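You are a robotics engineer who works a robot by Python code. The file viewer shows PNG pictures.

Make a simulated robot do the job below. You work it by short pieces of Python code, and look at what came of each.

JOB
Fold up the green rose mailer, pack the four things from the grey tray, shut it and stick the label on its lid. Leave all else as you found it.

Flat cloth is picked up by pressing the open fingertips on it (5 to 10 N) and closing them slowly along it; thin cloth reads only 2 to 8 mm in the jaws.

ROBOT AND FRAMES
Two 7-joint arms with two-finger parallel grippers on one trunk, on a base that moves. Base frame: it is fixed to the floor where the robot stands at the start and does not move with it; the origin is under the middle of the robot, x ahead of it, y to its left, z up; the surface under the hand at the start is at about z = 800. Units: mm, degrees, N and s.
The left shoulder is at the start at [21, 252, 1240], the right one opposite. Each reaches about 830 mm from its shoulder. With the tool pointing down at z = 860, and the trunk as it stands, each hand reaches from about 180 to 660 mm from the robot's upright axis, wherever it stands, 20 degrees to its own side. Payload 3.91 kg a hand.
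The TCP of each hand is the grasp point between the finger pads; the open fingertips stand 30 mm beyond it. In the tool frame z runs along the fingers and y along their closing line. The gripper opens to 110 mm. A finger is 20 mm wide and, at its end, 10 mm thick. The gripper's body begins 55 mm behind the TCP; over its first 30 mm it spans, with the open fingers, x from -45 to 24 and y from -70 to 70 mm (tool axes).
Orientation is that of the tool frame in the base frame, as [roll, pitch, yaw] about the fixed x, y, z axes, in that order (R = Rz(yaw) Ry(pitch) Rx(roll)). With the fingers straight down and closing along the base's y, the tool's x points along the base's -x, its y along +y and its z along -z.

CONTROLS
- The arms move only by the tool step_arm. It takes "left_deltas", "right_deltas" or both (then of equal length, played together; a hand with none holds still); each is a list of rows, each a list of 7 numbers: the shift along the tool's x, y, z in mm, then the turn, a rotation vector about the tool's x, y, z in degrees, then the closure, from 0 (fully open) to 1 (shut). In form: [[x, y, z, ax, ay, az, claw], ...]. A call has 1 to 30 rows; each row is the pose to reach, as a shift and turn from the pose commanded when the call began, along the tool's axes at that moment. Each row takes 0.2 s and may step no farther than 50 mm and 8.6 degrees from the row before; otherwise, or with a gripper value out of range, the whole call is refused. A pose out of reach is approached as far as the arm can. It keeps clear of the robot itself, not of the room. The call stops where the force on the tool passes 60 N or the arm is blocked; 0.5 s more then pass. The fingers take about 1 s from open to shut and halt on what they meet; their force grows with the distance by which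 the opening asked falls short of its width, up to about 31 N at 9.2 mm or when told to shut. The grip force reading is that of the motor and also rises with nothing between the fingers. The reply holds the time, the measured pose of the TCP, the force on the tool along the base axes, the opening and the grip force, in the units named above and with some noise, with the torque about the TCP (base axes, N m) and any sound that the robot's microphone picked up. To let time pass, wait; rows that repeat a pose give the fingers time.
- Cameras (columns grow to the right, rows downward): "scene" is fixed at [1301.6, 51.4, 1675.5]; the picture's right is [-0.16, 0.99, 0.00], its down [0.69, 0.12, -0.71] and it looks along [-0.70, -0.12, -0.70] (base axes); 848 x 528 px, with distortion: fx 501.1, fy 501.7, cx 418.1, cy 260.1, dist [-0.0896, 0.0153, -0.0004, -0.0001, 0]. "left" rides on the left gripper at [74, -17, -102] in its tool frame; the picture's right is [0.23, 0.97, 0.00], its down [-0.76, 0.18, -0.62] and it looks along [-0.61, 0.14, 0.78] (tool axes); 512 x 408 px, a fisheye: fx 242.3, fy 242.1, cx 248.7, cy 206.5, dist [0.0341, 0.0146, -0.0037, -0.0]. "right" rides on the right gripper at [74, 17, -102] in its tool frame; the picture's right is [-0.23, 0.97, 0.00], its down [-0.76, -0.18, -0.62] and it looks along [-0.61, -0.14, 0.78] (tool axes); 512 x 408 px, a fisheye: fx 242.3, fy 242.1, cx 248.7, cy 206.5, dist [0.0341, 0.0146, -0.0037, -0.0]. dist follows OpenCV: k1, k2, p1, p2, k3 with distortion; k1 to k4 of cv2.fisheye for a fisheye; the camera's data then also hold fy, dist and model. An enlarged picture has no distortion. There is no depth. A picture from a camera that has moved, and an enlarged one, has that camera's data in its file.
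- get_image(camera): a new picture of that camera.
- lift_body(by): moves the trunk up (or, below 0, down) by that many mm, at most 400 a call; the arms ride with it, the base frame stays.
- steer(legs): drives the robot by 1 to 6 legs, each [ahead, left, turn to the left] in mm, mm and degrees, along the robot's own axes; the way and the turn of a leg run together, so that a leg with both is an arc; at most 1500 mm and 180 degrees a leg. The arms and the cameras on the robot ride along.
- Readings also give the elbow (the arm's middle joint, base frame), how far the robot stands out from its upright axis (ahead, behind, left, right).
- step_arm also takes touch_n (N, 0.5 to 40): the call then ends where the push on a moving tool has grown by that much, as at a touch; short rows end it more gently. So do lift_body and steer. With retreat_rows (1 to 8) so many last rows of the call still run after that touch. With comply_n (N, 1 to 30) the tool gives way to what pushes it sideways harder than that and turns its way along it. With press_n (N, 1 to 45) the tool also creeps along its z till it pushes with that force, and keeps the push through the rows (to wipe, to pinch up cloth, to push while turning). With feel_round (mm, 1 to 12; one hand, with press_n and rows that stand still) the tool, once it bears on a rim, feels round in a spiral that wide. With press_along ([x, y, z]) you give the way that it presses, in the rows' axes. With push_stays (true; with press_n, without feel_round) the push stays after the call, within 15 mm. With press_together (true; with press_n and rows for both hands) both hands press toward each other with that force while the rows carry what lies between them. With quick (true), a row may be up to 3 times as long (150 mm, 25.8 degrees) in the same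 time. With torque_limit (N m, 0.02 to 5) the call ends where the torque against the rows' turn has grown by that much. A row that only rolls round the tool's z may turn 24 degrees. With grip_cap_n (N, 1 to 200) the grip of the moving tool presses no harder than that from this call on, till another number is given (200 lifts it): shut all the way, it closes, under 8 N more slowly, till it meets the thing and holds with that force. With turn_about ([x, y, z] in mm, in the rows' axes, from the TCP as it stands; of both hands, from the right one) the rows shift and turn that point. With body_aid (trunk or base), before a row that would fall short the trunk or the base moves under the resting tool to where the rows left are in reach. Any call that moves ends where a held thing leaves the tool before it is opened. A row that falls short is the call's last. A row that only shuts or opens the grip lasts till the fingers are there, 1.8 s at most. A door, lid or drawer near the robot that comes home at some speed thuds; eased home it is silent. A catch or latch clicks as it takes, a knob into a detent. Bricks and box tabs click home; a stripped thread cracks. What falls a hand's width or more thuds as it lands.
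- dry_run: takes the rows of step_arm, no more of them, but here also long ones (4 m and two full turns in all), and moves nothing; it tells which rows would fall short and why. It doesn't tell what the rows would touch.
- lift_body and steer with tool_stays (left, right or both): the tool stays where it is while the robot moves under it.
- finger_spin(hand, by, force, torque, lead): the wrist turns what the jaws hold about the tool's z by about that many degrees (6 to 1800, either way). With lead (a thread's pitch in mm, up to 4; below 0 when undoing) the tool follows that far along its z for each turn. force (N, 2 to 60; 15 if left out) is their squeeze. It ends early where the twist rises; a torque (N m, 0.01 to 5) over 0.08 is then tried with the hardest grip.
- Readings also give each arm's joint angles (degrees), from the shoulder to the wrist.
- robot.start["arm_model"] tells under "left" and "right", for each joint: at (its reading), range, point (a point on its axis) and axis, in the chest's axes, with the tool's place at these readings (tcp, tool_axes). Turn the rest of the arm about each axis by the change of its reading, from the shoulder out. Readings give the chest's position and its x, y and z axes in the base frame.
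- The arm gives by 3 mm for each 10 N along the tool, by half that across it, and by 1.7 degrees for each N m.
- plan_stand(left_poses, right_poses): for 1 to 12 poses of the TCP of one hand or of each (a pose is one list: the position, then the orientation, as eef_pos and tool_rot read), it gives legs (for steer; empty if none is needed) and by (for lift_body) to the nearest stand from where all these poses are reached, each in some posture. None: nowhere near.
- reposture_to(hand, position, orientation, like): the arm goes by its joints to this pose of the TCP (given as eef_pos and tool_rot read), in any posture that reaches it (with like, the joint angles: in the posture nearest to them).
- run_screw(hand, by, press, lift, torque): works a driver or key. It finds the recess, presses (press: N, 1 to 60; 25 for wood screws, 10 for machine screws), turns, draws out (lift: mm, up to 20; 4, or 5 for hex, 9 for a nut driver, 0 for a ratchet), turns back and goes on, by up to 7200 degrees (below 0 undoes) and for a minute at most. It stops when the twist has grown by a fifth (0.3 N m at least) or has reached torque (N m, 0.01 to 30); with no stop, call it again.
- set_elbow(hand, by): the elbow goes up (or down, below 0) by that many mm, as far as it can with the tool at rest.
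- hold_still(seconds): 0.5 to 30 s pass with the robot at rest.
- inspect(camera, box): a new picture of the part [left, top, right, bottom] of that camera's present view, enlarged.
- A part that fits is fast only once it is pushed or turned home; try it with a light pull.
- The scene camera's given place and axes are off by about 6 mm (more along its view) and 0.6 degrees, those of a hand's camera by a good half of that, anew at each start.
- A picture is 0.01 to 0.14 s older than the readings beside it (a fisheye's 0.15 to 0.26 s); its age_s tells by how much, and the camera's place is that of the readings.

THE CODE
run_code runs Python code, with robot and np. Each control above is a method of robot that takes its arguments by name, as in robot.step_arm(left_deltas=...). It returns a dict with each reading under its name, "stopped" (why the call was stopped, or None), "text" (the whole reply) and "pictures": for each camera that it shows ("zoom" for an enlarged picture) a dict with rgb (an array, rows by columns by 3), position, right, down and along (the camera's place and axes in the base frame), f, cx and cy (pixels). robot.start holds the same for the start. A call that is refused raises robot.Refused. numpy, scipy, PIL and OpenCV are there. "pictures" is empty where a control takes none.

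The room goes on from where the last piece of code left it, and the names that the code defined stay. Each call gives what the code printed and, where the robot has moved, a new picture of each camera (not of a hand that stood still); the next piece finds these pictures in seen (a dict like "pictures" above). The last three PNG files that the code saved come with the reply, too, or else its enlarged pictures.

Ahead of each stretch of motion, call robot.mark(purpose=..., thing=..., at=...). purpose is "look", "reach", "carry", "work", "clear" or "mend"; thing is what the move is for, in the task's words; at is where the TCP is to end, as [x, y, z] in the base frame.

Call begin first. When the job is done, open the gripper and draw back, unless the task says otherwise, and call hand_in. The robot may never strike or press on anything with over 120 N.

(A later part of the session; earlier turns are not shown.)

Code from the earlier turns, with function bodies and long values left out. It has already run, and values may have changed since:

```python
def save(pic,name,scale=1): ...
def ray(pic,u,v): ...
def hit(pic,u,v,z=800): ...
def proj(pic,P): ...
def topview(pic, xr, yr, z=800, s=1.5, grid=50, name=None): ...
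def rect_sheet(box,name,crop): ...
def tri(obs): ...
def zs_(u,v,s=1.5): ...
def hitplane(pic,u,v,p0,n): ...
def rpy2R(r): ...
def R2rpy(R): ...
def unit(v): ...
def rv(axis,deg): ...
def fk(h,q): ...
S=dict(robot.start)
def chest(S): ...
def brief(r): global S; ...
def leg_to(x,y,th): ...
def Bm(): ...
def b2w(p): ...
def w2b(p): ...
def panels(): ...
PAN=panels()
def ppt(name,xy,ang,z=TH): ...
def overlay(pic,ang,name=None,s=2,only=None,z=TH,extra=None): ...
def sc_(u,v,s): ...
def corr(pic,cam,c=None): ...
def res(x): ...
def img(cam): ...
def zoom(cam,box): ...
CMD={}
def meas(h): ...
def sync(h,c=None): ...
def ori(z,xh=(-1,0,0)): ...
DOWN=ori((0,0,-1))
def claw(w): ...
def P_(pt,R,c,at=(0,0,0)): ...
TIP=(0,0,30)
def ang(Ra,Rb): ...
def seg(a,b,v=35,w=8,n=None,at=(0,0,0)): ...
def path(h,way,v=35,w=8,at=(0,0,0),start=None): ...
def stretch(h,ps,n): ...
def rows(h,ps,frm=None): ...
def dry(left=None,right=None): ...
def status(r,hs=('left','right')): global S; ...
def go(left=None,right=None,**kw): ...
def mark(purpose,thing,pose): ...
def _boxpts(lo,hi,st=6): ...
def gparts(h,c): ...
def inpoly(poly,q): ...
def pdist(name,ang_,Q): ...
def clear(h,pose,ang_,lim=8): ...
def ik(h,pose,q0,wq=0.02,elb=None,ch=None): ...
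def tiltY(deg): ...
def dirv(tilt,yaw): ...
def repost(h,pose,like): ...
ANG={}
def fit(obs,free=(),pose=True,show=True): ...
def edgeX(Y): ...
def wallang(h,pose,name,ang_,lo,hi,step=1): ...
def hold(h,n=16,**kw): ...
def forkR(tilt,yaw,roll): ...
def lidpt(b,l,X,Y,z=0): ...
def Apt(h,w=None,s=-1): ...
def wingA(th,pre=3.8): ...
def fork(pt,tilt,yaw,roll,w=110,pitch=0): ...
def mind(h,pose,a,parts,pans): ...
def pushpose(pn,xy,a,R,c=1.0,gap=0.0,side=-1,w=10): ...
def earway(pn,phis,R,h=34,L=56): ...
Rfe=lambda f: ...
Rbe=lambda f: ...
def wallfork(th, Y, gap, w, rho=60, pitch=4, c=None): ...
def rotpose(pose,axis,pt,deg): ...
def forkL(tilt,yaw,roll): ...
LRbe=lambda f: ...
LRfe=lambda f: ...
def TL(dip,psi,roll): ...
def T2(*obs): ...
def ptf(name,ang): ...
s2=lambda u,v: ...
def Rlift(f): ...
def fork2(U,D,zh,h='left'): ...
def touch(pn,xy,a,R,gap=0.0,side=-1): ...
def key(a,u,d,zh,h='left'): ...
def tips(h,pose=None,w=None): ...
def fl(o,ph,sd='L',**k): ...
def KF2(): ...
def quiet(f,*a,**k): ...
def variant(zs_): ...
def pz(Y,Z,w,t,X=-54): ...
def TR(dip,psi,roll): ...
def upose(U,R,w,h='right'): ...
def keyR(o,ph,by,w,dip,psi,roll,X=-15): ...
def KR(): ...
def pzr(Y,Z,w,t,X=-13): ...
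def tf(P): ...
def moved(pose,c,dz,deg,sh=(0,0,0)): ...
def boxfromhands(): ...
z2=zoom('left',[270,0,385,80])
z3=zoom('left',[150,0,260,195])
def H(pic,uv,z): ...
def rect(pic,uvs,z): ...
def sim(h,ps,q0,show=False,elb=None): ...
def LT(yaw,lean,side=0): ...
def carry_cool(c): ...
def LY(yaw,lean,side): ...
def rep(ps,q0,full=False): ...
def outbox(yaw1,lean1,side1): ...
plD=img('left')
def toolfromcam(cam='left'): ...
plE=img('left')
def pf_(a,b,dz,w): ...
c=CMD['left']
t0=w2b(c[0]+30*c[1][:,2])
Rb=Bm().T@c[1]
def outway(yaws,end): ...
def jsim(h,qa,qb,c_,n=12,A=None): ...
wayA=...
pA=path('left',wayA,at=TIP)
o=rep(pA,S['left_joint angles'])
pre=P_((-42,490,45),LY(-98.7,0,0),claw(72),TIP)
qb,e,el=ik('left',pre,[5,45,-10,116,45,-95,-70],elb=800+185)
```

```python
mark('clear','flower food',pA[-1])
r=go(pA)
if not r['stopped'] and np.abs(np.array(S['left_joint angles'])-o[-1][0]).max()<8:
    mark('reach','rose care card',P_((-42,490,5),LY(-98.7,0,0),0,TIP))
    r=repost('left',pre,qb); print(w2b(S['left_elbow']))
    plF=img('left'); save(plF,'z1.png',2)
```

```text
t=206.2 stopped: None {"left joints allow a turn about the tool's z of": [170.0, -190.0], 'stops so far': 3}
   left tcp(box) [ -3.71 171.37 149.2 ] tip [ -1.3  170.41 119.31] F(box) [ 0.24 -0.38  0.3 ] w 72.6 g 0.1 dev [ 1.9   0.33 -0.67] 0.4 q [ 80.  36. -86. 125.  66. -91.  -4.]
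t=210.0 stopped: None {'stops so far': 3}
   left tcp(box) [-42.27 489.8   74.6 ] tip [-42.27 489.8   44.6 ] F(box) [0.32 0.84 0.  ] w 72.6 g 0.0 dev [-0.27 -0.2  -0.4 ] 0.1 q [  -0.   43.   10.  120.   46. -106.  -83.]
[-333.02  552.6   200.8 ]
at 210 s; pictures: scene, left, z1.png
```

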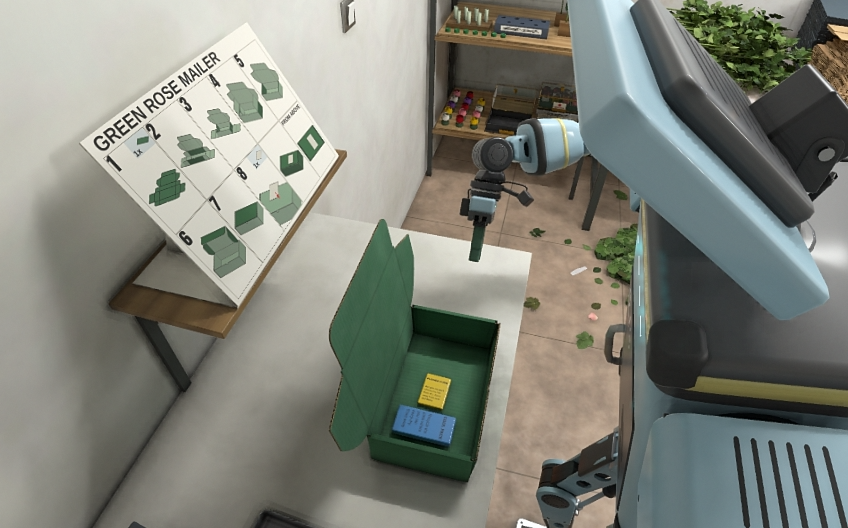

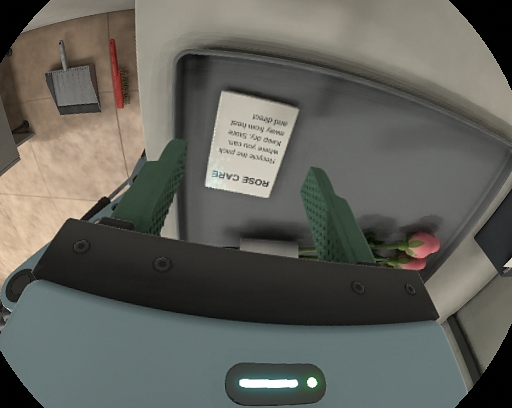

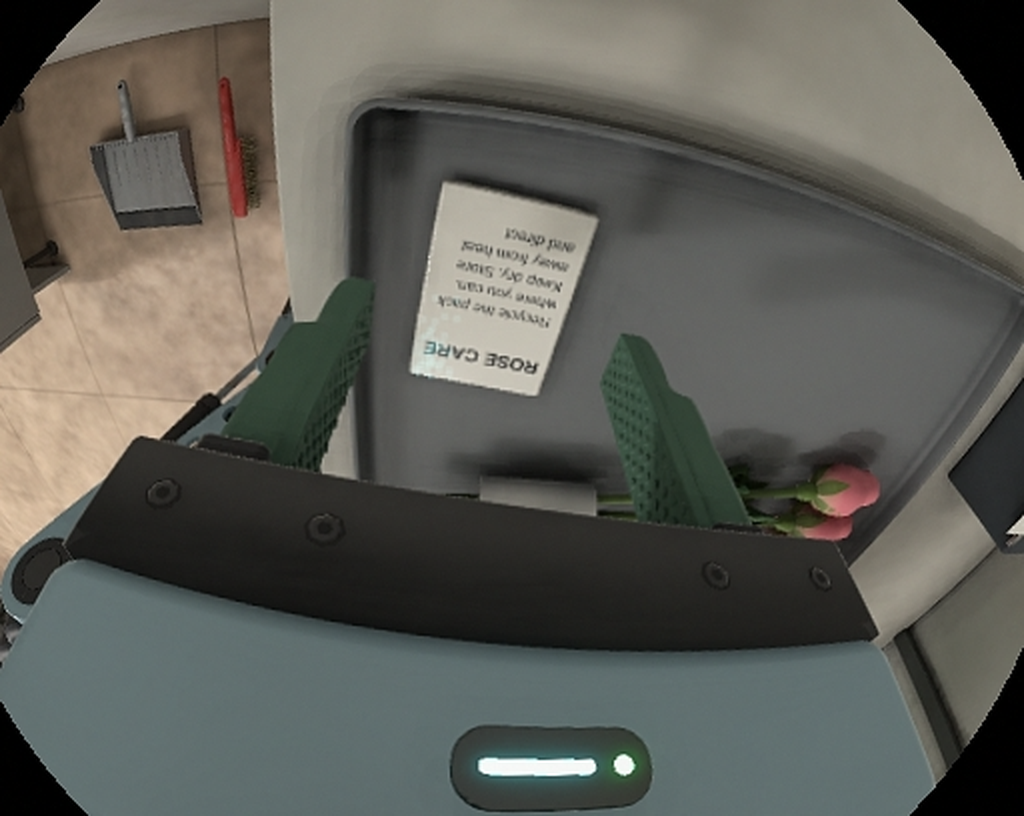

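```python
cd=rect(plF,[(410,373),(444,181),(600,215),(537,397)],8.5)
print(T2((z2,s2(335,68)),(plF,s2(412,372))),T2((z2,s2(840,416)),(plF,s2(445,183))),T2((z2,s2(552,858)),(plF,s2(598,216))))
print('rim',H(plF,(348,270),16),H(plF,(358,270),16),'foot',H(plF,(377,230),4))
print('foil',H(plF,(481,478),25),H(plF,(597,485),25),'head',H(plF,(878,487),19),H(plF,(845,465),19))
```

```text
centre [-39.29 485.73   8.5 ] e1 [12.02 80.09] 81.0 81.5 deg e2 [54.3  -7.71] 54.8 -8.1 deg
(array([-74.13, 450.41,   8.48]), array([2.54, 2.54])) (array([-62.64, 528.76,   8.86]), array([2.57, 2.57])) (array([ -9.25, 521.79,   9.15]), array([2.29, 2.29]))
rim [-93.06 498.04  16.  ] [-89.37 498.13  16.  ] foot [-84.66 509.31   4.  ]
foil [-39.83 406.93  25.  ] [ 13.63 405.74  25.  ] head [199.71 400.28  19.  ] [158.04 418.06  19.  ]
at 210 s; pictures: none, as the robot has not moved
```

```python
Rk=LY(-98.2,0,0)
r=go(path('left',[P_((-41.3,491.5,10),Rk,claw(62),TIP)],v=18,at=TIP))
r=go([P_((-41.3,491.5,z),Rk,claw(62),TIP) for z in (8,6.5,5,3.5,2.5)],touch_n=2.0)
if w2b(meas('left')[0])[2]-30<6.2:
    c=CMD['left']; r=go([(c[0],c[1],claw(42))],grip_cap_n=12)
zE=zoom('left',[175,95,345,235]); save(zE,'z1.png',1)
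```

```text
t=210.9 stopped: None {"left joints allow a turn about the tool's z of": [110.0, -280.0], 'stops so far': 3}
   left tcp(box) [-42.3 492.   40.2] tip [-42.3 492.   10.2] F(box) [-0.08 -0.21  0.9 ] w 63.9 g 0.1 dev [-1.   0.5  0.2] 0.0 q [ -2.  45.   6. 116.  45. -99. -82.]
t=212.6 stopped: stopped in row 5 (left hand): the force on the tool changed by as much as was asked; the commanded pose now lies on the row's line, as far along as the tool got {"left joints allow a turn about the tool's z of": [110.0, -280.0], 'stops so far': 3, 'stopped in row 5 (left hand)': "the force on the tool changed by as much as was asked; the commanded pose now lies on the row's line, as far along as the tool got"}
   left tcp(box) [-40.99 491.03  33.1 ] tip [-40.99 491.03   3.1 ] F(box) [-0.97 -0.3   0.2 ] w 62.3 g 0.1 dev [ 0.31 -0.47  0.6 ] 0.1 q [ -2.  44.   5. 115.  45. -98. -82.]
t=213.6 stopped: None {'left_mean force': [0.05, -0.14, -0.02], 'right_mean force': [-0.05, 0.16, -0.14], "left joints allow a turn about the tool's z of": [110.0, -280.0], 'stops so far': 3}
   left tcp(box) [-41.16 491.72  34.6 ] tip [-41.16 491.72   4.6 ] F(box) [ 1.26 -0.47 -0.5 ] w 54.1 g 12.1 dev [-0.17  0.69  1.5 ] 0.0 q [ -2.  44.   5. 115.  45. -98. -82.]
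at 214 s; pictures: scene, left, z1.png
```

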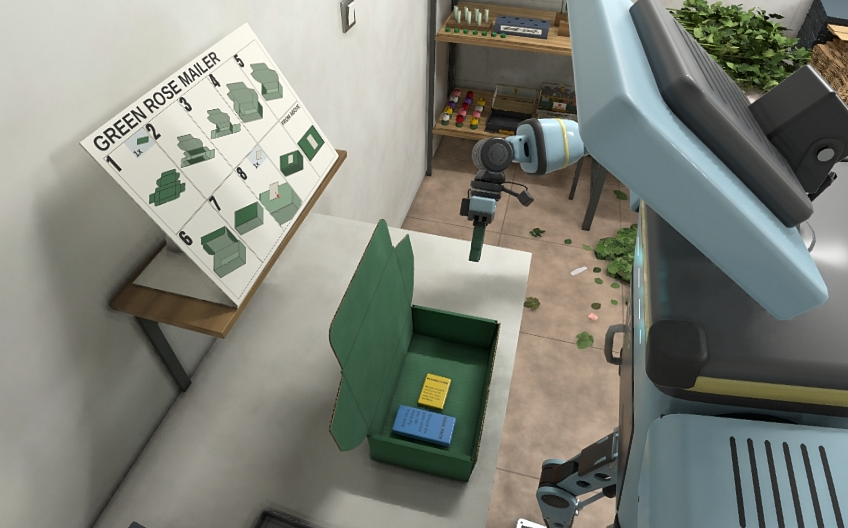

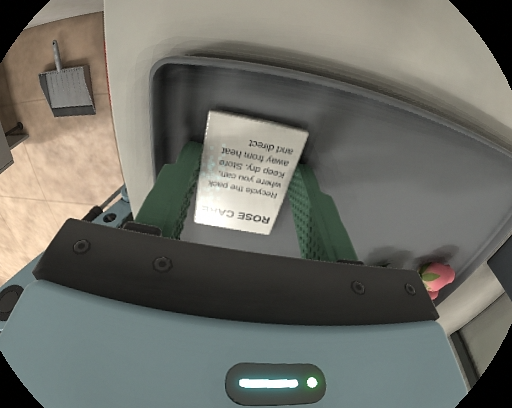

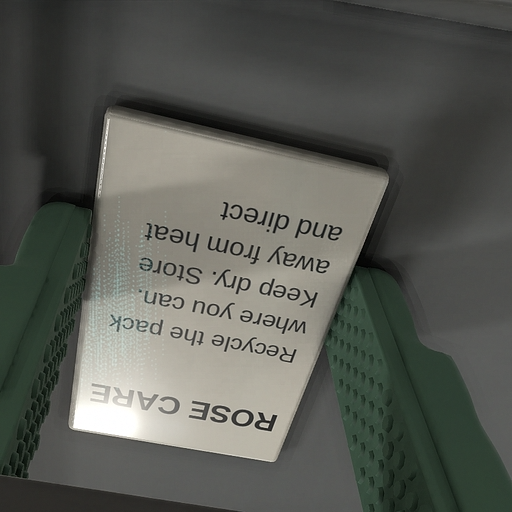

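```python
sync('left',claw(42)); c=claw(42); t0=w2b(CMD['left'][0]+30*CMD['left'][1][:,2]); Rb=Bm().T@CMD['left'][1]
way=[P_(t0+[0,0,14],Rb,c,TIP)+(14,),P_(t0+[3,-22,50],LY(-98,3,-3),c,TIP)+(30,),P_((-25,370,90),LY(-96,9,-10),c,TIP)+(44,),P_((-10,240,122),LY(-94,12,-14),c,TIP)+(48,),P_((0,100,124),LY(-92,10,-14),c,TIP)+(48,),P_((5,-35,108),LY(-90,5,-8),c,TIP)+(46,),P_((8,-76,72),LY(-90,1,-2),c,TIP)+(35,),P_((8,-83,22),LY(-90,0,0),c,TIP)+(28,),P_((8,-83,5.2),LY(-90,0,0),c,TIP)+(9,)]
pc=path('left',way,at=TIP); rep(pc,S['left_joint angles']); print([clear('left',p,ANG,8) for p in pc]); d=dry(pc)
```

```text
n 22 max elbow Y 560 min elbow Z 133 q6 min -119 q7 [-81. -30.] q4max 137 end [  43.  -20.  -52.   68.   14. -102.  -31.] [-156.  176.  190.]
[[], [], [], [], [], [], [], [], [], [], [], [], [], [], [], [], [], [], [], [], [], ['f+-base 2', 'f+-TABLE 5', 'f--base 2', 'f--TABLE 5']]
DRY: every row is in reach
at 214 s; pictures: scene
```

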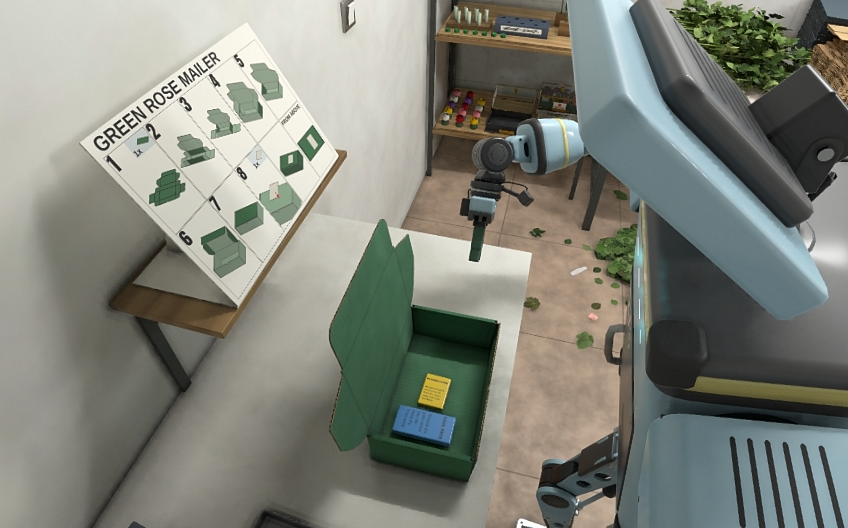

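```python
mark('carry','rose care card, into the mailer',pc[-1])
r=go(pc); print(w2b(S['left_elbow']))
pl=img('left'); save(pl,'z1.png',2)
```

```text
t=218.4 stopped: None {"left joints allow a turn about the tool's z of": [170.0, -30.0], 'stops so far': 3}
   left tcp(box) [  6.61 -82.61  33.4 ] tip [  6.66 -82.71   3.4 ] F(box) [-0.68 -0.27 -0.4 ] w 54.1 g 12.0 dev [-1.39  0.39 -1.8 ] 0.2 q [ 59. -13. -75.  68.  42. -93. -15.]
[-91.23 210.12 225.1 ]
at 218 s; pictures: scene, left, z1.png
```

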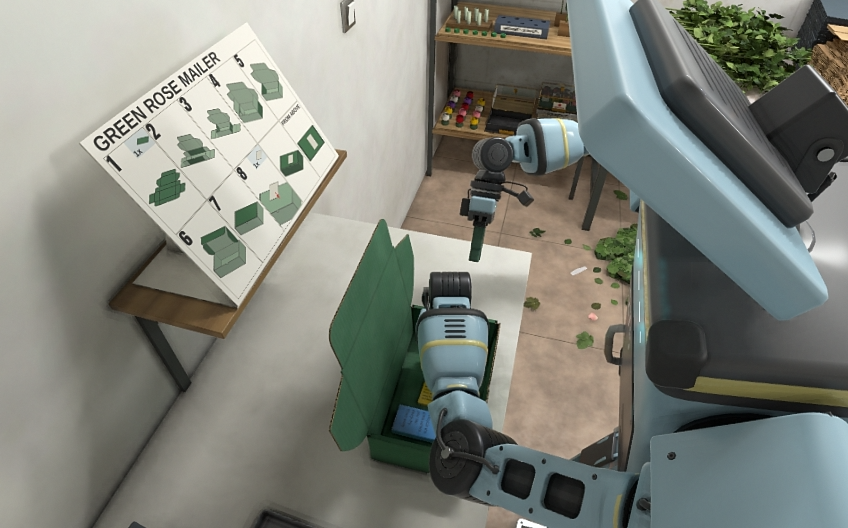

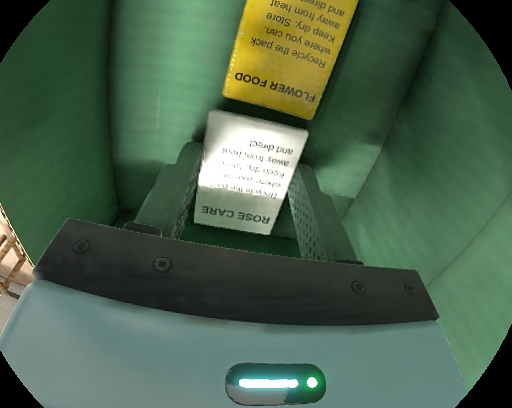

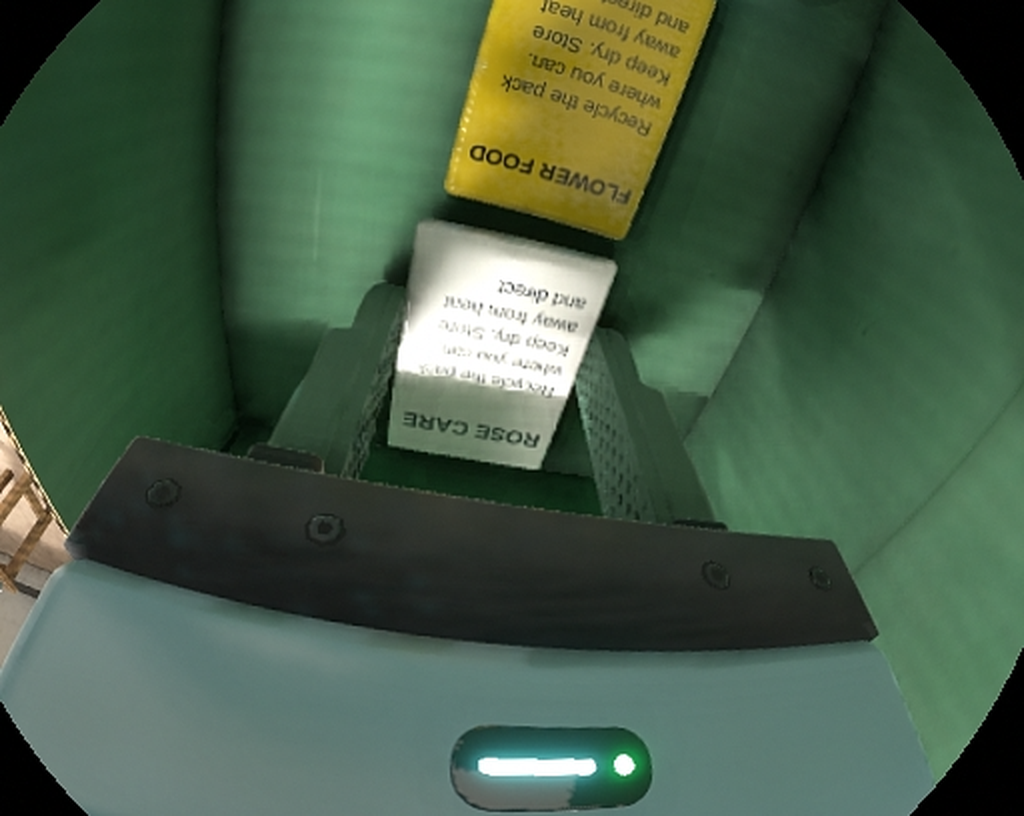

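```python
print('D',H(plD,(22,440),19),H(plD,(455,450),19)); print('E',H(plE,(6,468),19))
print('foil A',H(z3,(640,74),19),H(z3,(592,420),19))
sync('left',CMD['left'][2]); c=CMD['left']; t0=w2b(c[0]+30*c[1][:,2]); Rb=Bm().T@c[1]
wayA=[(c[0],c[1],claw(68)),P_(t0+[0,0,25],Rb,claw(68),TIP)+(26,),P_((6,-70,75),LY(-86,2,-3),claw(66),TIP)+(49,),P_((2,-10,112),LY(-74,6,-8),claw(62),TIP)+(48,),P_((-3,170,118),LY(-45,12,-6),claw(58),TIP)+(48,),P_((-5,300,92),LY(-18,13,-2),claw(56),TIP)+(48,),P_((-9,376,62),LT(-3,12),claw(56),TIP)+(36,)]
pA=path('left',wayA,at=TIP); o=rep(pA,S['left_joint angles']); print([int(e[1]) for q,e in o]); print([clear('left',p,ANG,8) for p in pA]); d=dry(pA)
```

```text
D [-62.71 382.2   19.  ] [189.58 398.82  19.  ]
E [-62.47 383.62  19.  ]
foil A [-44.33 381.91  19.  ] [ 12.75 379.47  19.  ]
n 16 max elbow Y 590 min elbow Z 191 q6 min -112 q7 [-15.  44.] q4max 135 end [ 14.  56. -22. 131.  44. -91.  44.] [-278.  590.  247.]
[211, 212, 235, 269, 300, 338, 376, 414, 451, 477, 502, 525, 547, 563, 577, 589]
[['f+-base 0', 'f+-TABLE 3', 'f--base 0', 'f--TABLE 3'], [], [], [], [], [], [], [], [], [], [], [], [], [], [], []]
DRY: every row is in reach
at 218 s; pictures: scene
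```

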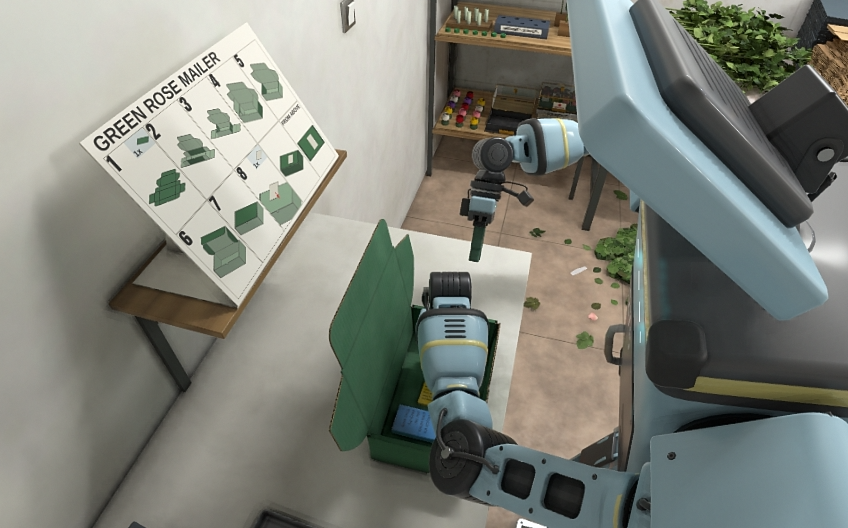

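```python
wayA=[(c[0],c[1],claw(68)),P_(t0+[0,0,25],Rb,claw(68),TIP)+(26,),P_((6,-70,75),LY(-86,3,-5),claw(66),TIP)+(49,),P_((2,-10,114),LY(-74,9,-12),claw(62),TIP)+(48,),P_((-3,170,120),LY(-45,18,-11),claw(58),TIP)+(48,),P_((-5,300,88),LY(-18,16,-3),claw(56),TIP)+(48,),P_((-9,376,58),LT(-3,12),claw(56),TIP)+(36,)]
pA=path('left',wayA,at=TIP); o=rep(pA,S['left_joint angles']); print([clear('left',p,ANG,8) for p in pA]); d=dry(pA)
if 'every row' in d['text'] and max(e[1] for q,e in o)<600:
    mark('reach','rose bunch, by its foil wrap',P_((0,380,9),LT(-3,12),0,TIP))
    r=go(pA,grip_cap_n=200); print(w2b(S['left_elbow']))
    plG=img('left'); save(plG,'z1.png',2)
```

```text
n 16 max elbow Y 594 min elbow Z 187 q6 min -106 q7 [-15.  45.] q4max 137 end [ 15.  58. -25. 131.  44. -89.  45.] [-275.  594.  254.]
[['f+-base 0', 'f+-TABLE 3', 'f--base 0', 'f--TABLE 3'], [], [], [], [], [], [], [], [], [], [], [], [], [], [], []]
DRY: every row is in reach
t=222.3 stopped: None {"left joints allow a turn about the tool's z of": [230.0, -170.0], 'stops so far': 3}
   left tcp(box) [-11.86 371.89  91.5 ] tip [ -5.63 371.61  62.16] F(box) [-0.96  0.5  -0.7 ] w 56.4 g 0.0 dev [ 3.37 -4.44  4.16] 0.1 q [ 19.  59. -28. 131.  45. -88.  47.]
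[-263.65  596.62  260.3 ]
at 222 s; pictures: scene, left, z1.png
```

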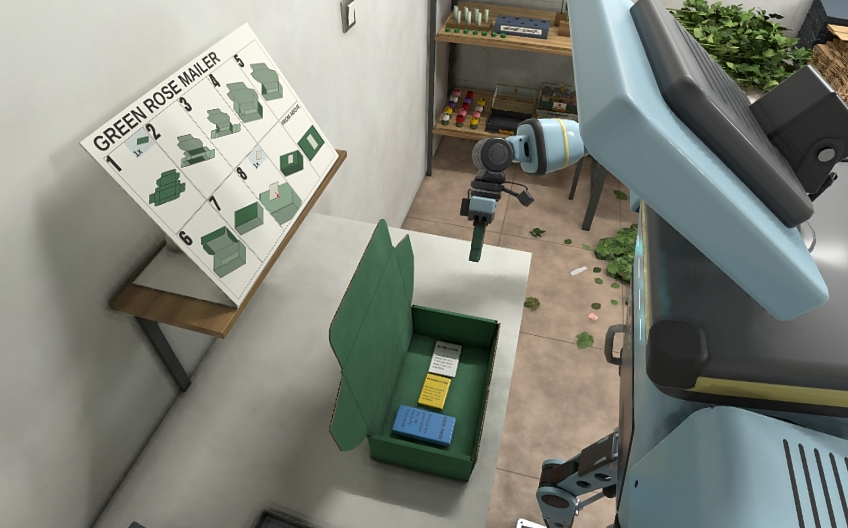

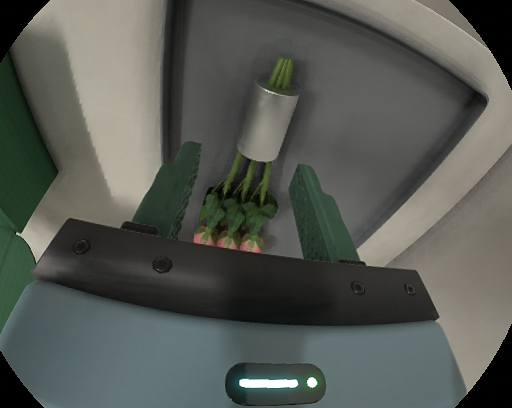

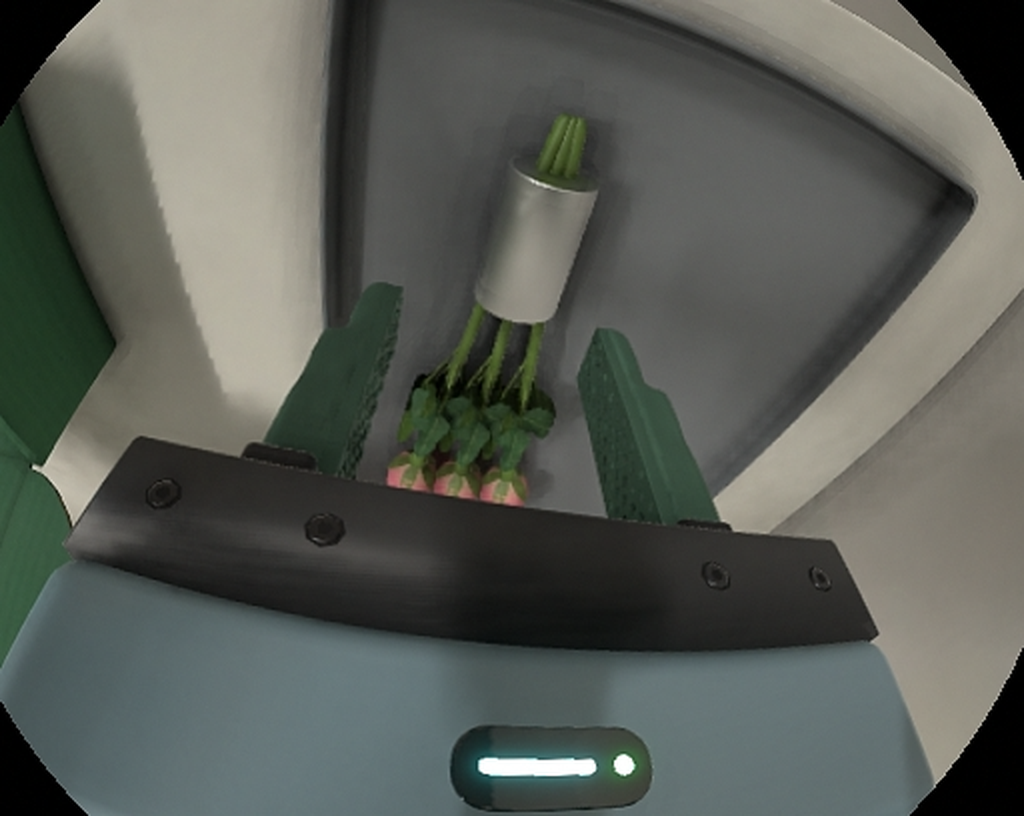

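```python
p,R=toolfromcam(); print(w2b(p+30*R[:,2]))
print('foil',[H(plG,uv,19) for uv in [(511,162),(599,184),(475,292),(556,312)]],'stem end',H(plG,(572,116),19),'heads',H(plG,(410,470),19),H(plG,(457,481),19),H(plG,(504,490),19))
def sync2(h,c_=None):
    p,R=toolfromcam(h); p=(p+meas(h)[0])/2; CMD[h]=(p,R,CMD[h][2] if c_ is None else c_)
sync2('left')
Rr=LT(-3,12); G=P_((1.5,377.5,10),Rr,claw(50),TIP)
pg=path('left',[P_((-2,377,36),Rr,claw(52),TIP),G],v=16,at=TIP)
# bunch points in the tool frame
Bp=np.array([(-64,383,19),(-45,382,3.5),(12,379,3.5),(192,371,19),(189,341,19),(194,403,19),(165,372,3.5),(160,326,19),(165,418,19),(112,333,19),(80,414,19),(90,375,45),(90,375,3.5)])
Bt=(b2w(Bp)-G[0])@G[1]
def bunch(p): return w2b(p[0]+Bt@p[1].T)
c=claw(15)
def RB(yaw,pitch=0): return rv([0,0,1],yaw)@rv([0,-1,0],12-pitch)@DOWN
end=np.array([-24.0,67.5,0])
way=[P_((1.5,377.5,24),RB(-3),c,TIP)+(14,),P_((-2,372,62),RB(-10,-3),c,TIP)+(26,),P_((-20,350,105),RB(-35,-5),c,TIP)+(40,),P_((-38,290,122),RB(-62,-5),c,TIP)+(44,),P_((-34,170,124),RB(-72,-4),c,TIP)+(44,),P_((-28,80,112),RB(-69,-1),c,TIP)+(40,),P_(end+[0,0,85],RB(-68,1),c,TIP)+(28,),P_(end+[0,0,36],RB(-68,2),c,TIP)+(22,),P_(end+[0,0,24],RB(-68,2.3),c,TIP)+(8,)]
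pc=path('left',way,at=TIP,start=(G[0],G[1],c)); o=rep(pg+pc,S['left_joint angles'])
for p in pc:
    Q=bunch(p); dm=min((pdist(pn,ANG,Q),pn) for pn in PAN if not pn.startswith('slot') and pn!='base'); print(np.round(w2b(p[0]+30*p[1][:,2])),'bunch minZ %.0f'%Q[:,2].min(),'maxX %.0f'%Q[:,0].max(),'near %.0f %s'%dm,clear('left',p,ANG,8))
print(np.round(bunch(pc[-1]))); d=dry(pg+pc)
```

```text
[ -6.28 372.24  61.2 ]
foil [array([-46.04, 371.12,  19.  ]), array([-45.01, 401.08,  19.  ]), array([  9.03, 367.79,  19.  ]), array([ 11.87, 401.09,  19.  ])] stem end [-65.53 386.3   19.  ] heads [144.58 347.99  19.  ] [149.58 377.08  19.  ] [152.9  406.94  19.  ]
n 28 max elbow Y 625 min elbow Z 175 q6 min -107 q7 [-0. 46.] q4max 140 end [ 45.  18. -65. 111.  38. -97.   7.] [-132.  388.  175.]
[  2. 378.  24.] bunch minZ 18 maxX 194 near 170 wL []
[ -0. 375.  43.] bunch minZ 35 maxX 193 near 150 wL []
[ -2. 372.  62.] bunch minZ 53 maxX 191 near 127 wL []
[ -7. 367.  73.] bunch minZ 63 maxX 186 near 99 wL []
[-11. 361.  84.] bunch minZ 74 maxX 178 near 72 wL []
[-15. 355.  94.] bunch minZ 84 maxX 168 near 47 wL []
[-20. 350. 105.] bunch minZ 94 maxX 156 near 28 wL []
[-24. 335. 109.] bunch minZ 99 maxX 140 near 0 wL []
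[-29. 320. 114.] bunch minZ 103 maxX 123 near 0 wL []
[-34. 305. 118.] bunch minZ 107 maxX 104 near 1 wL []
[-38. 290. 122.] bunch minZ 111 maxX 82 near 17 wL []
[-37. 250. 123.] bunch minZ 112 maxX 75 near 24 lid []
[-35. 210. 123.] bunch minZ 113 maxX 69 near 30 lid []
[-34. 170. 124.] bunch minZ 114 maxX 62 near 28 sL []
[-32. 140. 120.] bunch minZ 111 maxX 67 near 23 sL []
[-30. 110. 116.] bunch minZ 108 maxX 71 near 17 sL []
[-28.  80. 112.] bunch minZ 105 maxX 75 near 20 lid []
[-26.  74.  98.] bunch minZ 92 maxX 79 near 14 lid []
[-24.  68.  85.] bunch minZ 76 maxX 82 near 8 lid []
[-24.  68.  69.] bunch minZ 58 maxX 82 near 8 back []
[-24.  68.  52.] bunch minZ 41 maxX 82 near 7 back []
[-24.  68.  36.] bunch minZ 24 maxX 82 near 7 back []
[-24.  68.  30.] bunch minZ 17 maxX 82 near 6 back []
[-24.  68.  24.] bunch minZ 11 maxX 82 near 6 back []
[[ -47.  129.   36.]
 [ -40.  112.   19.]
 [ -18.   59.   17.]
 [  51. -108.   25.]
 [  22. -118.   25.]
 [  81.  -96.   25.]
 [  40.  -83.   11.]
 [  -4.  -98.   27.]
 [  82.  -64.   27.]
 [ -18.  -52.   28.]
 [  42.   12.   30.]
 [  12.  -15.   55.]
 [  11.  -13.   14.]]
DRY: every row is in reach
at 222 s; pictures: scene
```

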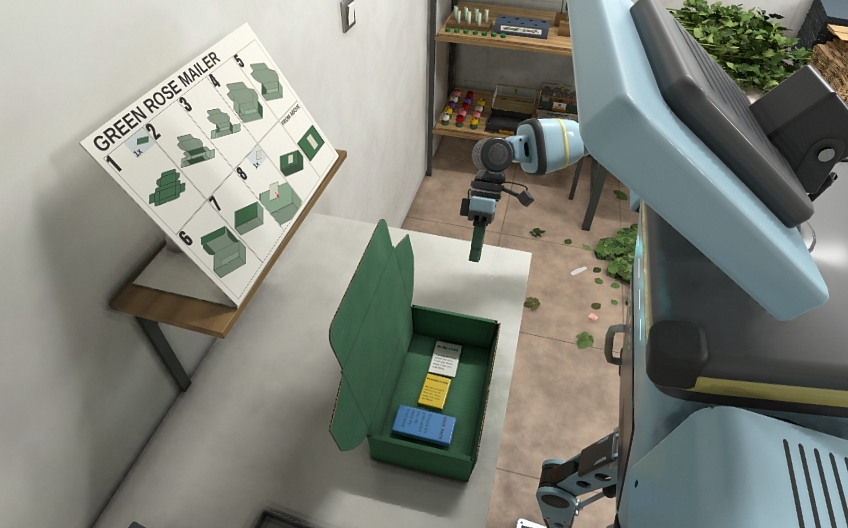

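```python
G=P_((1.5,381,10),Rr,claw(50),TIP); Bt=(b2w(Bp+np.array([0,1.5,0]))-G[0])@G[1]
pg=path('left',[P_((-2,380.5,36),Rr,claw(52),TIP),G],v=16,at=TIP)
end=np.array([-24.5,68.5,0])
way=[P_((1.5,381,24),RB(-3),c,TIP)+(14,),P_((-3,379,44),RB(-10,-2),c,TIP)+(22,),P_((-20,376,54),RB(-42,-2),c,TIP)+(40,),P_((-32,368,78),RB(-64,-4),c,TIP)+(40,),P_((-36,335,114),RB(-72,-4),c,TIP)+(40,),P_((-35,270,124),RB(-74,-4),c,TIP)+(44,),P_((-32,170,124),RB(-74,-3),c,TIP)+(44,),P_((-28,85,116),RB(-72,-1),c,TIP)+(40,),P_(end+[0,1,88],RB(-70.5,1),c,TIP)+(28,),P_(end+[0,0,36],RB(-70.5,2),c,TIP)+(22,),P_(end+[0,0,24],RB(-70.5,2.3),c,TIP)+(8,)]
pc=path('left',way,at=TIP,start=(G[0],G[1],c))
q,e,el=ik('left',CMD['left'],S['left_joint angles'],elb=800+185); print(np.round(q),el)
o=rep(pg+pc,q)
for p in pc:
    Q=bunch(p); dm=min((pdist(pn,ANG,Q),pn) for pn in PAN if not pn.startswith('slot') and pn!='base'); print(np.round(w2b(p[0]+30*p[1][:,2])),'bunch minZ %.0f'%Q[:,2].min(),'maxX %.0f'%Q[:,0].max(),'near %.0f %s'%dm,clear('left',p,ANG,8))
print(np.round(bunch(pc[-1])))
```

```text
[   9.   42.  -11.  131.   37. -101.   33.] [-297.35  537.78  187.26]
n 30 max elbow Y 609 min elbow Z 157 q6 min -112 q7 [-23.  32.] q4max 137 end [  40.   15.  -59.  111.   33. -101.   -1.] [-156.  375.  157.]
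[  2. 381.  24.] bunch minZ 18 maxX 194 near 171 wL []
[ -3. 379.  44.] bunch minZ 36 maxX 191 near 141 wL []
[ -7. 378.  46.] bunch minZ 38 maxX 184 near 119 wL []
[-12. 378.  49.] bunch minZ 41 maxX 174 near 99 wL []
[-16. 377.  52.] bunch minZ 43 maxX 161 near 84 wL []
[-20. 376.  54.] bunch minZ 46 maxX 144 near 65 wL []
[-24. 373.  62.] bunch minZ 53 maxX 126 near 49 wL []
[-28. 371.  70.] bunch minZ 61 maxX 105 near 44 wL []
[-32. 368.  78.] bunch minZ 68 maxX 81 near 36 wL []
[-34. 352.  96.] bunch minZ 86 maxX 70 near 27 wL []
[-36. 335. 114.] bunch minZ 104 maxX 58 near 39 wL []
[-36. 303. 119.] bunch minZ 109 maxX 56 near 31 sL []
[-35. 270. 124.] bunch minZ 114 maxX 54 near 44 lid []
[-34. 237. 124.] bunch minZ 115 maxX 55 near 31 sL []
[-33. 203. 124.] bunch minZ 115 maxX 56 near 37 sL []
[-32. 170. 124.] bunch minZ 115 maxX 57 near 28 sL []
[-31. 142. 121.] bunch minZ 113 maxX 60 near 24 sL []
[-29. 113. 119.] bunch minZ 111 maxX 63 near 21 sL []
[-28.  85. 116.] bunch minZ 109 maxX 66 near 20 sL []
[-26.  77. 102.] bunch minZ 95 maxX 70 near 17 iL []
[-25.  70.  88.] bunch minZ 79 maxX 74 near 10 iL []
[-25.  69.  71.] bunch minZ 60 maxX 74 near 7 iL []
[-25.  69.  53.] bunch minZ 42 maxX 74 near 7 iL []
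[-24.  68.  36.] bunch minZ 24 maxX 74 near 8 iL []
[-24.  68.  30.] bunch minZ 17 maxX 74 near 8 iL []
[-24.  68.  24.] bunch minZ 11 maxX 74 near 8 iL []
[[ -46.  130.   36.]
 [ -40.  113.   19.]
 [ -21.   59.   17.]
 [  41. -111.   25.]
 [  12. -120.   25.]
 [  71. -101.   25.]
 [  31.  -85.   11.]
 [ -13.  -99.   27.]
 [  74.  -68.   27.]
 [ -25.  -52.   28.]
 [  38.    9.   30.]
 [   6.  -16.   55.]
 [   5.  -15.   14.]]
at 222 s; pictures: none, as the robot has not moved
```

```python
def plan_roses(L0):
    def RB(yaw,pitch=0): return rv([0,0,1],yaw)@rv([0,-1,0],L0-pitch)@DOWN
    G=P_((1.5,381,10),RB(-3),claw(50),TIP)
    pg=path('left',[P_((-1,380.5,36),RB(-3),claw(52),TIP),G],v=16,at=TIP)
    way=[P_((1.5,381,24),RB(-3),c,TIP)+(14,),P_((-1,376,44),RB(-10,-2),c,TIP)+(22,),P_((-10,368,52),RB(-42,-2),c,TIP)+(40,),P_((-22,358,78),RB(-64,-4),c,TIP)+(40,),P_((-28,325,114),RB(-72,-6),c,TIP)+(40,),P_((-30,260,124),RB(-74,-8),c,TIP)+(44,),P_((-30,170,124),RB(-74,-8),c,TIP)+(44,),P_((-28,85,116),RB(-72,-4),c,TIP)+(40,),P_(end+[0,1,88],RB(-70.5,0),c,TIP)+(28,),P_(end+[0,0,36],RB(-70.5,2),c,TIP)+(22,),P_(end+[0,0,24],RB(-70.5,2.3),c,TIP)+(8,)]
    return G,pg,path('left',way,at=TIP,start=(G[0],G[1],c))
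for L0 in (12,6,0):
    G,pg,pc=plan_roses(L0); Bt=(b2w(Bp+np.array([0,1.5,0]))-G[0])@G[1]
    for ez in (185,165):
        q,e,el=ik('left',CMD['left'],S['left_joint angles'],elb=800+ez); print(L0,ez,end=' '); o=rep(pg+pc,q); print('    ',[(int(e[1]),int(q[5])) for q,e in o][:18])
    print('    min gap',[int(min(pdist(pn,ANG,bunch(p)) for pn in ('wL','oL','sL','lid'))) for p in pc])
```

```text
12 185 n 30 max elbow Y 600 min elbow Z 155 q6 min -109 q7 [-23.  32.] q4max 136 end [  39.   15.  -58.  111.   33. -101.   -1.] [-158.  374.  155.]
     [(537, -98), (537, -96), (535, -93), (532, -91), (535, -94), (547, -93), (557, -90), (566, -89), (574, -87), (580, -85), (588, -84), (594, -84), (599, -83), (597, -86), (594, -89), (576, -92), (554, -95), (530, -98)]
12 165 n 30 max elbow Y 584 min elbow Z 149 q6 min -111 q7 [-25.  27.] q4max 136 end [  37.   13.  -56.  111.   31. -102.   -3.] [-166.  368.  149.]
     [(514, -101), (514, -99), (512, -97), (510, -94), (512, -97), (524, -96), (535, -94), (545, -93), (554, -91), (562, -90), (570, -89), (578, -89), (584, -88), (582, -91), (579, -93), (562, -96), (541, -98), (517, -101)]
    min gap [171, 139, 117, 96, 79, 62, 41, 34, 25, 17, 31, 36, 41, 36, 41, 28, 25, 17, 17, 15, 10, 13, 16, 17, 17, 17]
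6 185 n 30 max elbow Y 587 min elbow Z 160 q6 min -116 q7 [-21.  31.] q4max 136 end [  42.   12.  -60.  107.   33. -107.   -0.] [-145.  356.  160.]
     [(535, -101), (532, -102), (530, -100), (528, -98), (530, -100), (540, -100), (549, -98), (556, -97), (563, -95), (569, -94), (576, -94), (582, -93), (587, -93), (584, -95), (579, -98), (558, -101), (536, -104), (510, -106)]
6 165 n 30 max elbow Y 573 min elbow Z 154 q6 min -117 q7 [-23.  27.] q4max 136 end [  40.   10.  -58.  107.   31. -108.   -2.] [-154.  350.  154.]
     [(512, -104), (510, -105), (509, -103), (507, -101), (508, -103), (519, -103), (528, -102), (537, -100), (545, -99), (552, -98), (560, -97), (566, -97), (572, -97), (569, -99), (565, -102), (545, -105), (522, -107), (498, -109)]
    min gap [171, 139, 117, 96, 79, 62, 41, 34, 25, 17, 31, 36, 41, 36, 41, 28, 25, 17, 17, 15, 10, 13, 16, 17, 17, 17]
0 185 n 30 max elbow Y 575 min elbow Z 166 q6 min -121 q7 [-18.  31.] q4max 135 end [  44.    9.  -62.  103.   34. -112.    1.] [-133.  337.  166.]
     [(532, -104), (526, -107), (524, -105), (522, -103), (524, -105), (533, -106), (540, -105), (546, -104), (552, -103), (557, -102), (564, -101), (569, -101), (575, -101), (570, -103), (564, -106), (542, -109), (518, -112), (491, -114)]
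0 165 n 30 max elbow Y 562 min elbow Z 160 q6 min -123 q7 [-20.  27.] q4max 135 end [  42.    7.  -59.  103.   32. -113.   -1.] [-142.  332.  160.]
     [(510, -107), (505, -111), (504, -109), (502, -106), (503, -109), (513, -109), (521, -108), (528, -107), (535, -106), (542, -105), (549, -105), (555, -105), (561, -104), (557, -107), (551, -110), (529, -112), (505, -115), (479, -117)]
    min gap [171, 139, 117, 96, 79, 62, 41, 34, 25, 17, 31, 36, 41, 36, 41, 28, 25, 17, 17, 15, 10, 13, 16, 17, 17, 17]
at 222 s; pictures: none, as the robot has not moved
```

```python
G,pg,pc=plan_roses(12)
mark('reach','rose bunch, by its foil wrap',G)
r=robot.set_elbow(hand='left',by=-85); status(r,('left',)); print(w2b(S['left_elbow']))
if not r['stopped']:
    r=go(pg+[G,(G[0],G[1],c)],grip_cap_n=22)
    if 24<S['left_width']<36 and not r['stopped']:
        mark('carry','rose bunch, into the mailer',pc[-1])
        r=go(pc[:2]); print(np.array(S['left_ft_torque'])@Bm())
plH=img('left'); save(plH,'z1.png',2); zr=zoom('right',[395,10,465,125]); save(zr,'z2.png',1)
```

```text
t=223.7 stopped: None {'stops so far': 3}
   left tcp(box) [-12.96 371.87  91.  ] tip [ -6.68 371.64  61.67] F(box) [-0.39 -0.14 -0.2 ] w 56.4 g 0.0 dev [-0.78 -0.33 -0.02] 0.2 q [   9.   38.   -9.  131.   34. -103.   30.]
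[-300.4   524.79  174.2 ]
t=226.0 stopped: None {'left_mean force': [-0.17, 0.03, -0.32], 'right_mean force': [-0.07, -0.18, 0.1], "left joints allow a turn about the tool's z of": [230.0, -130.0], 'stops so far': 3}
   left tcp(box) [ -6.41 382.5   35.6 ] tip [ -0.18 382.26   6.26] F(box) [ 1.14 -0.29  0.3 ] w 31.6 g 20.5 dev [-1.69  1.17 -3.74] 0.2 q [  5.  38. -10. 123.  31. -93.  26.]
t=226.8 stopped: None {"left joints allow a turn about the tool's z of": [220.0, -140.0], 'stops so far': 3}
   left tcp(box) [ -8.92 378.52  70.3 ] tip [ -2.02 377.3   41.13] F(box) [-0.87  0.61 -0.2 ] w 31.1 g 19.1 dev [-0.77  1.26 -2.81] 0.5 q [  6.  41.  -8. 128.  36. -95.  22.]
[ 0.05  0.09 -0.07]
at 227 s; pictures: scene, left, z1.png, z2.png
```

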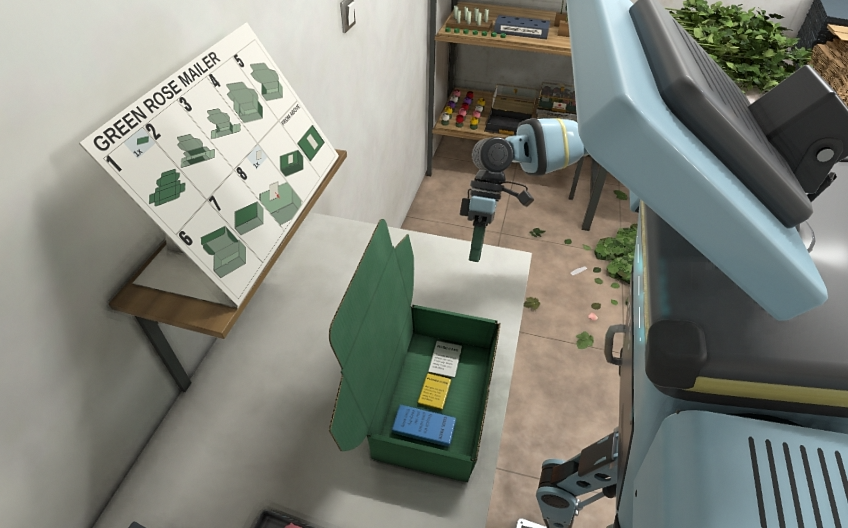

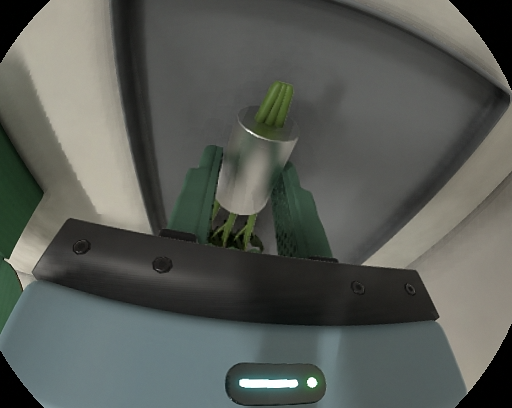

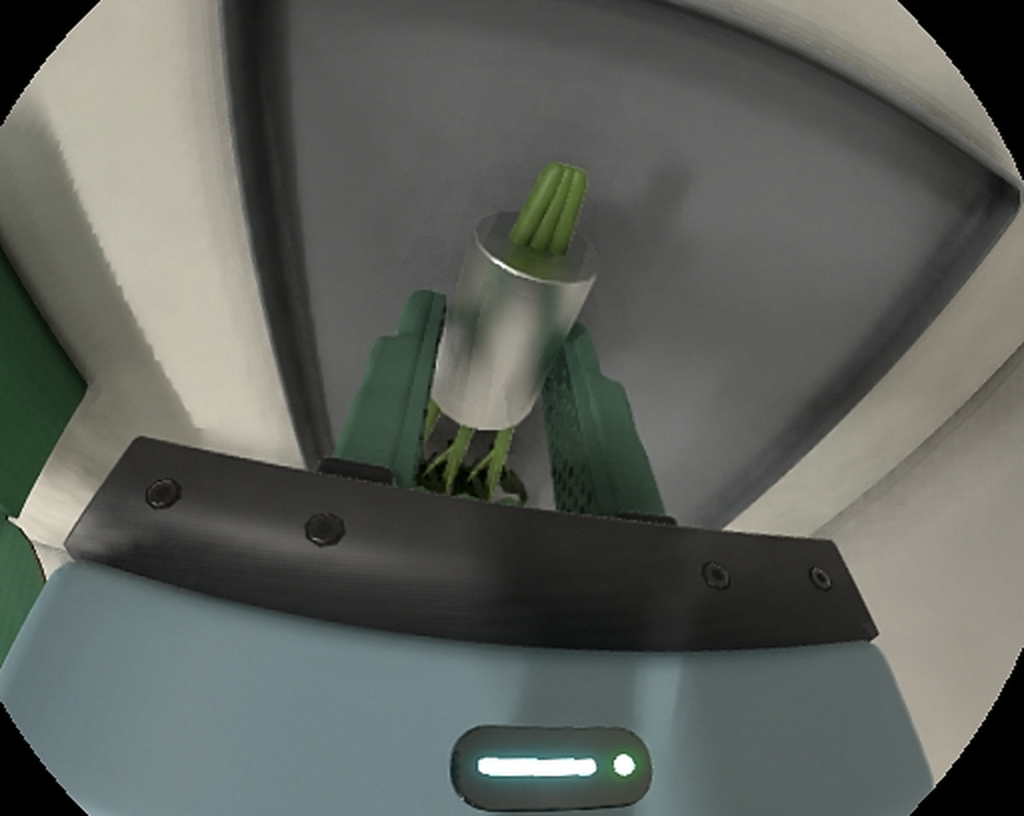

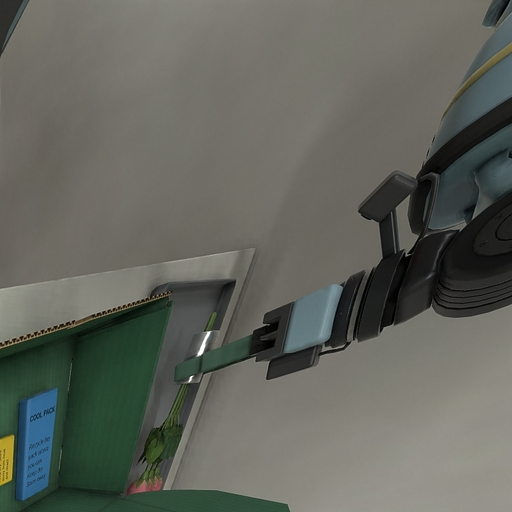

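```python
zr=zoom('right',[405,50,455,125]); save(zr,'z1.png',2); zs=zoom('scene',[240,480,360,527]); save(zs,'z2.png',1)
print(np.array(S['left_ft_torque'])@Bm())
```

```text
[ 0.05  0.09 -0.07]
at 227 s; pictures: z1.png, z2.png
```

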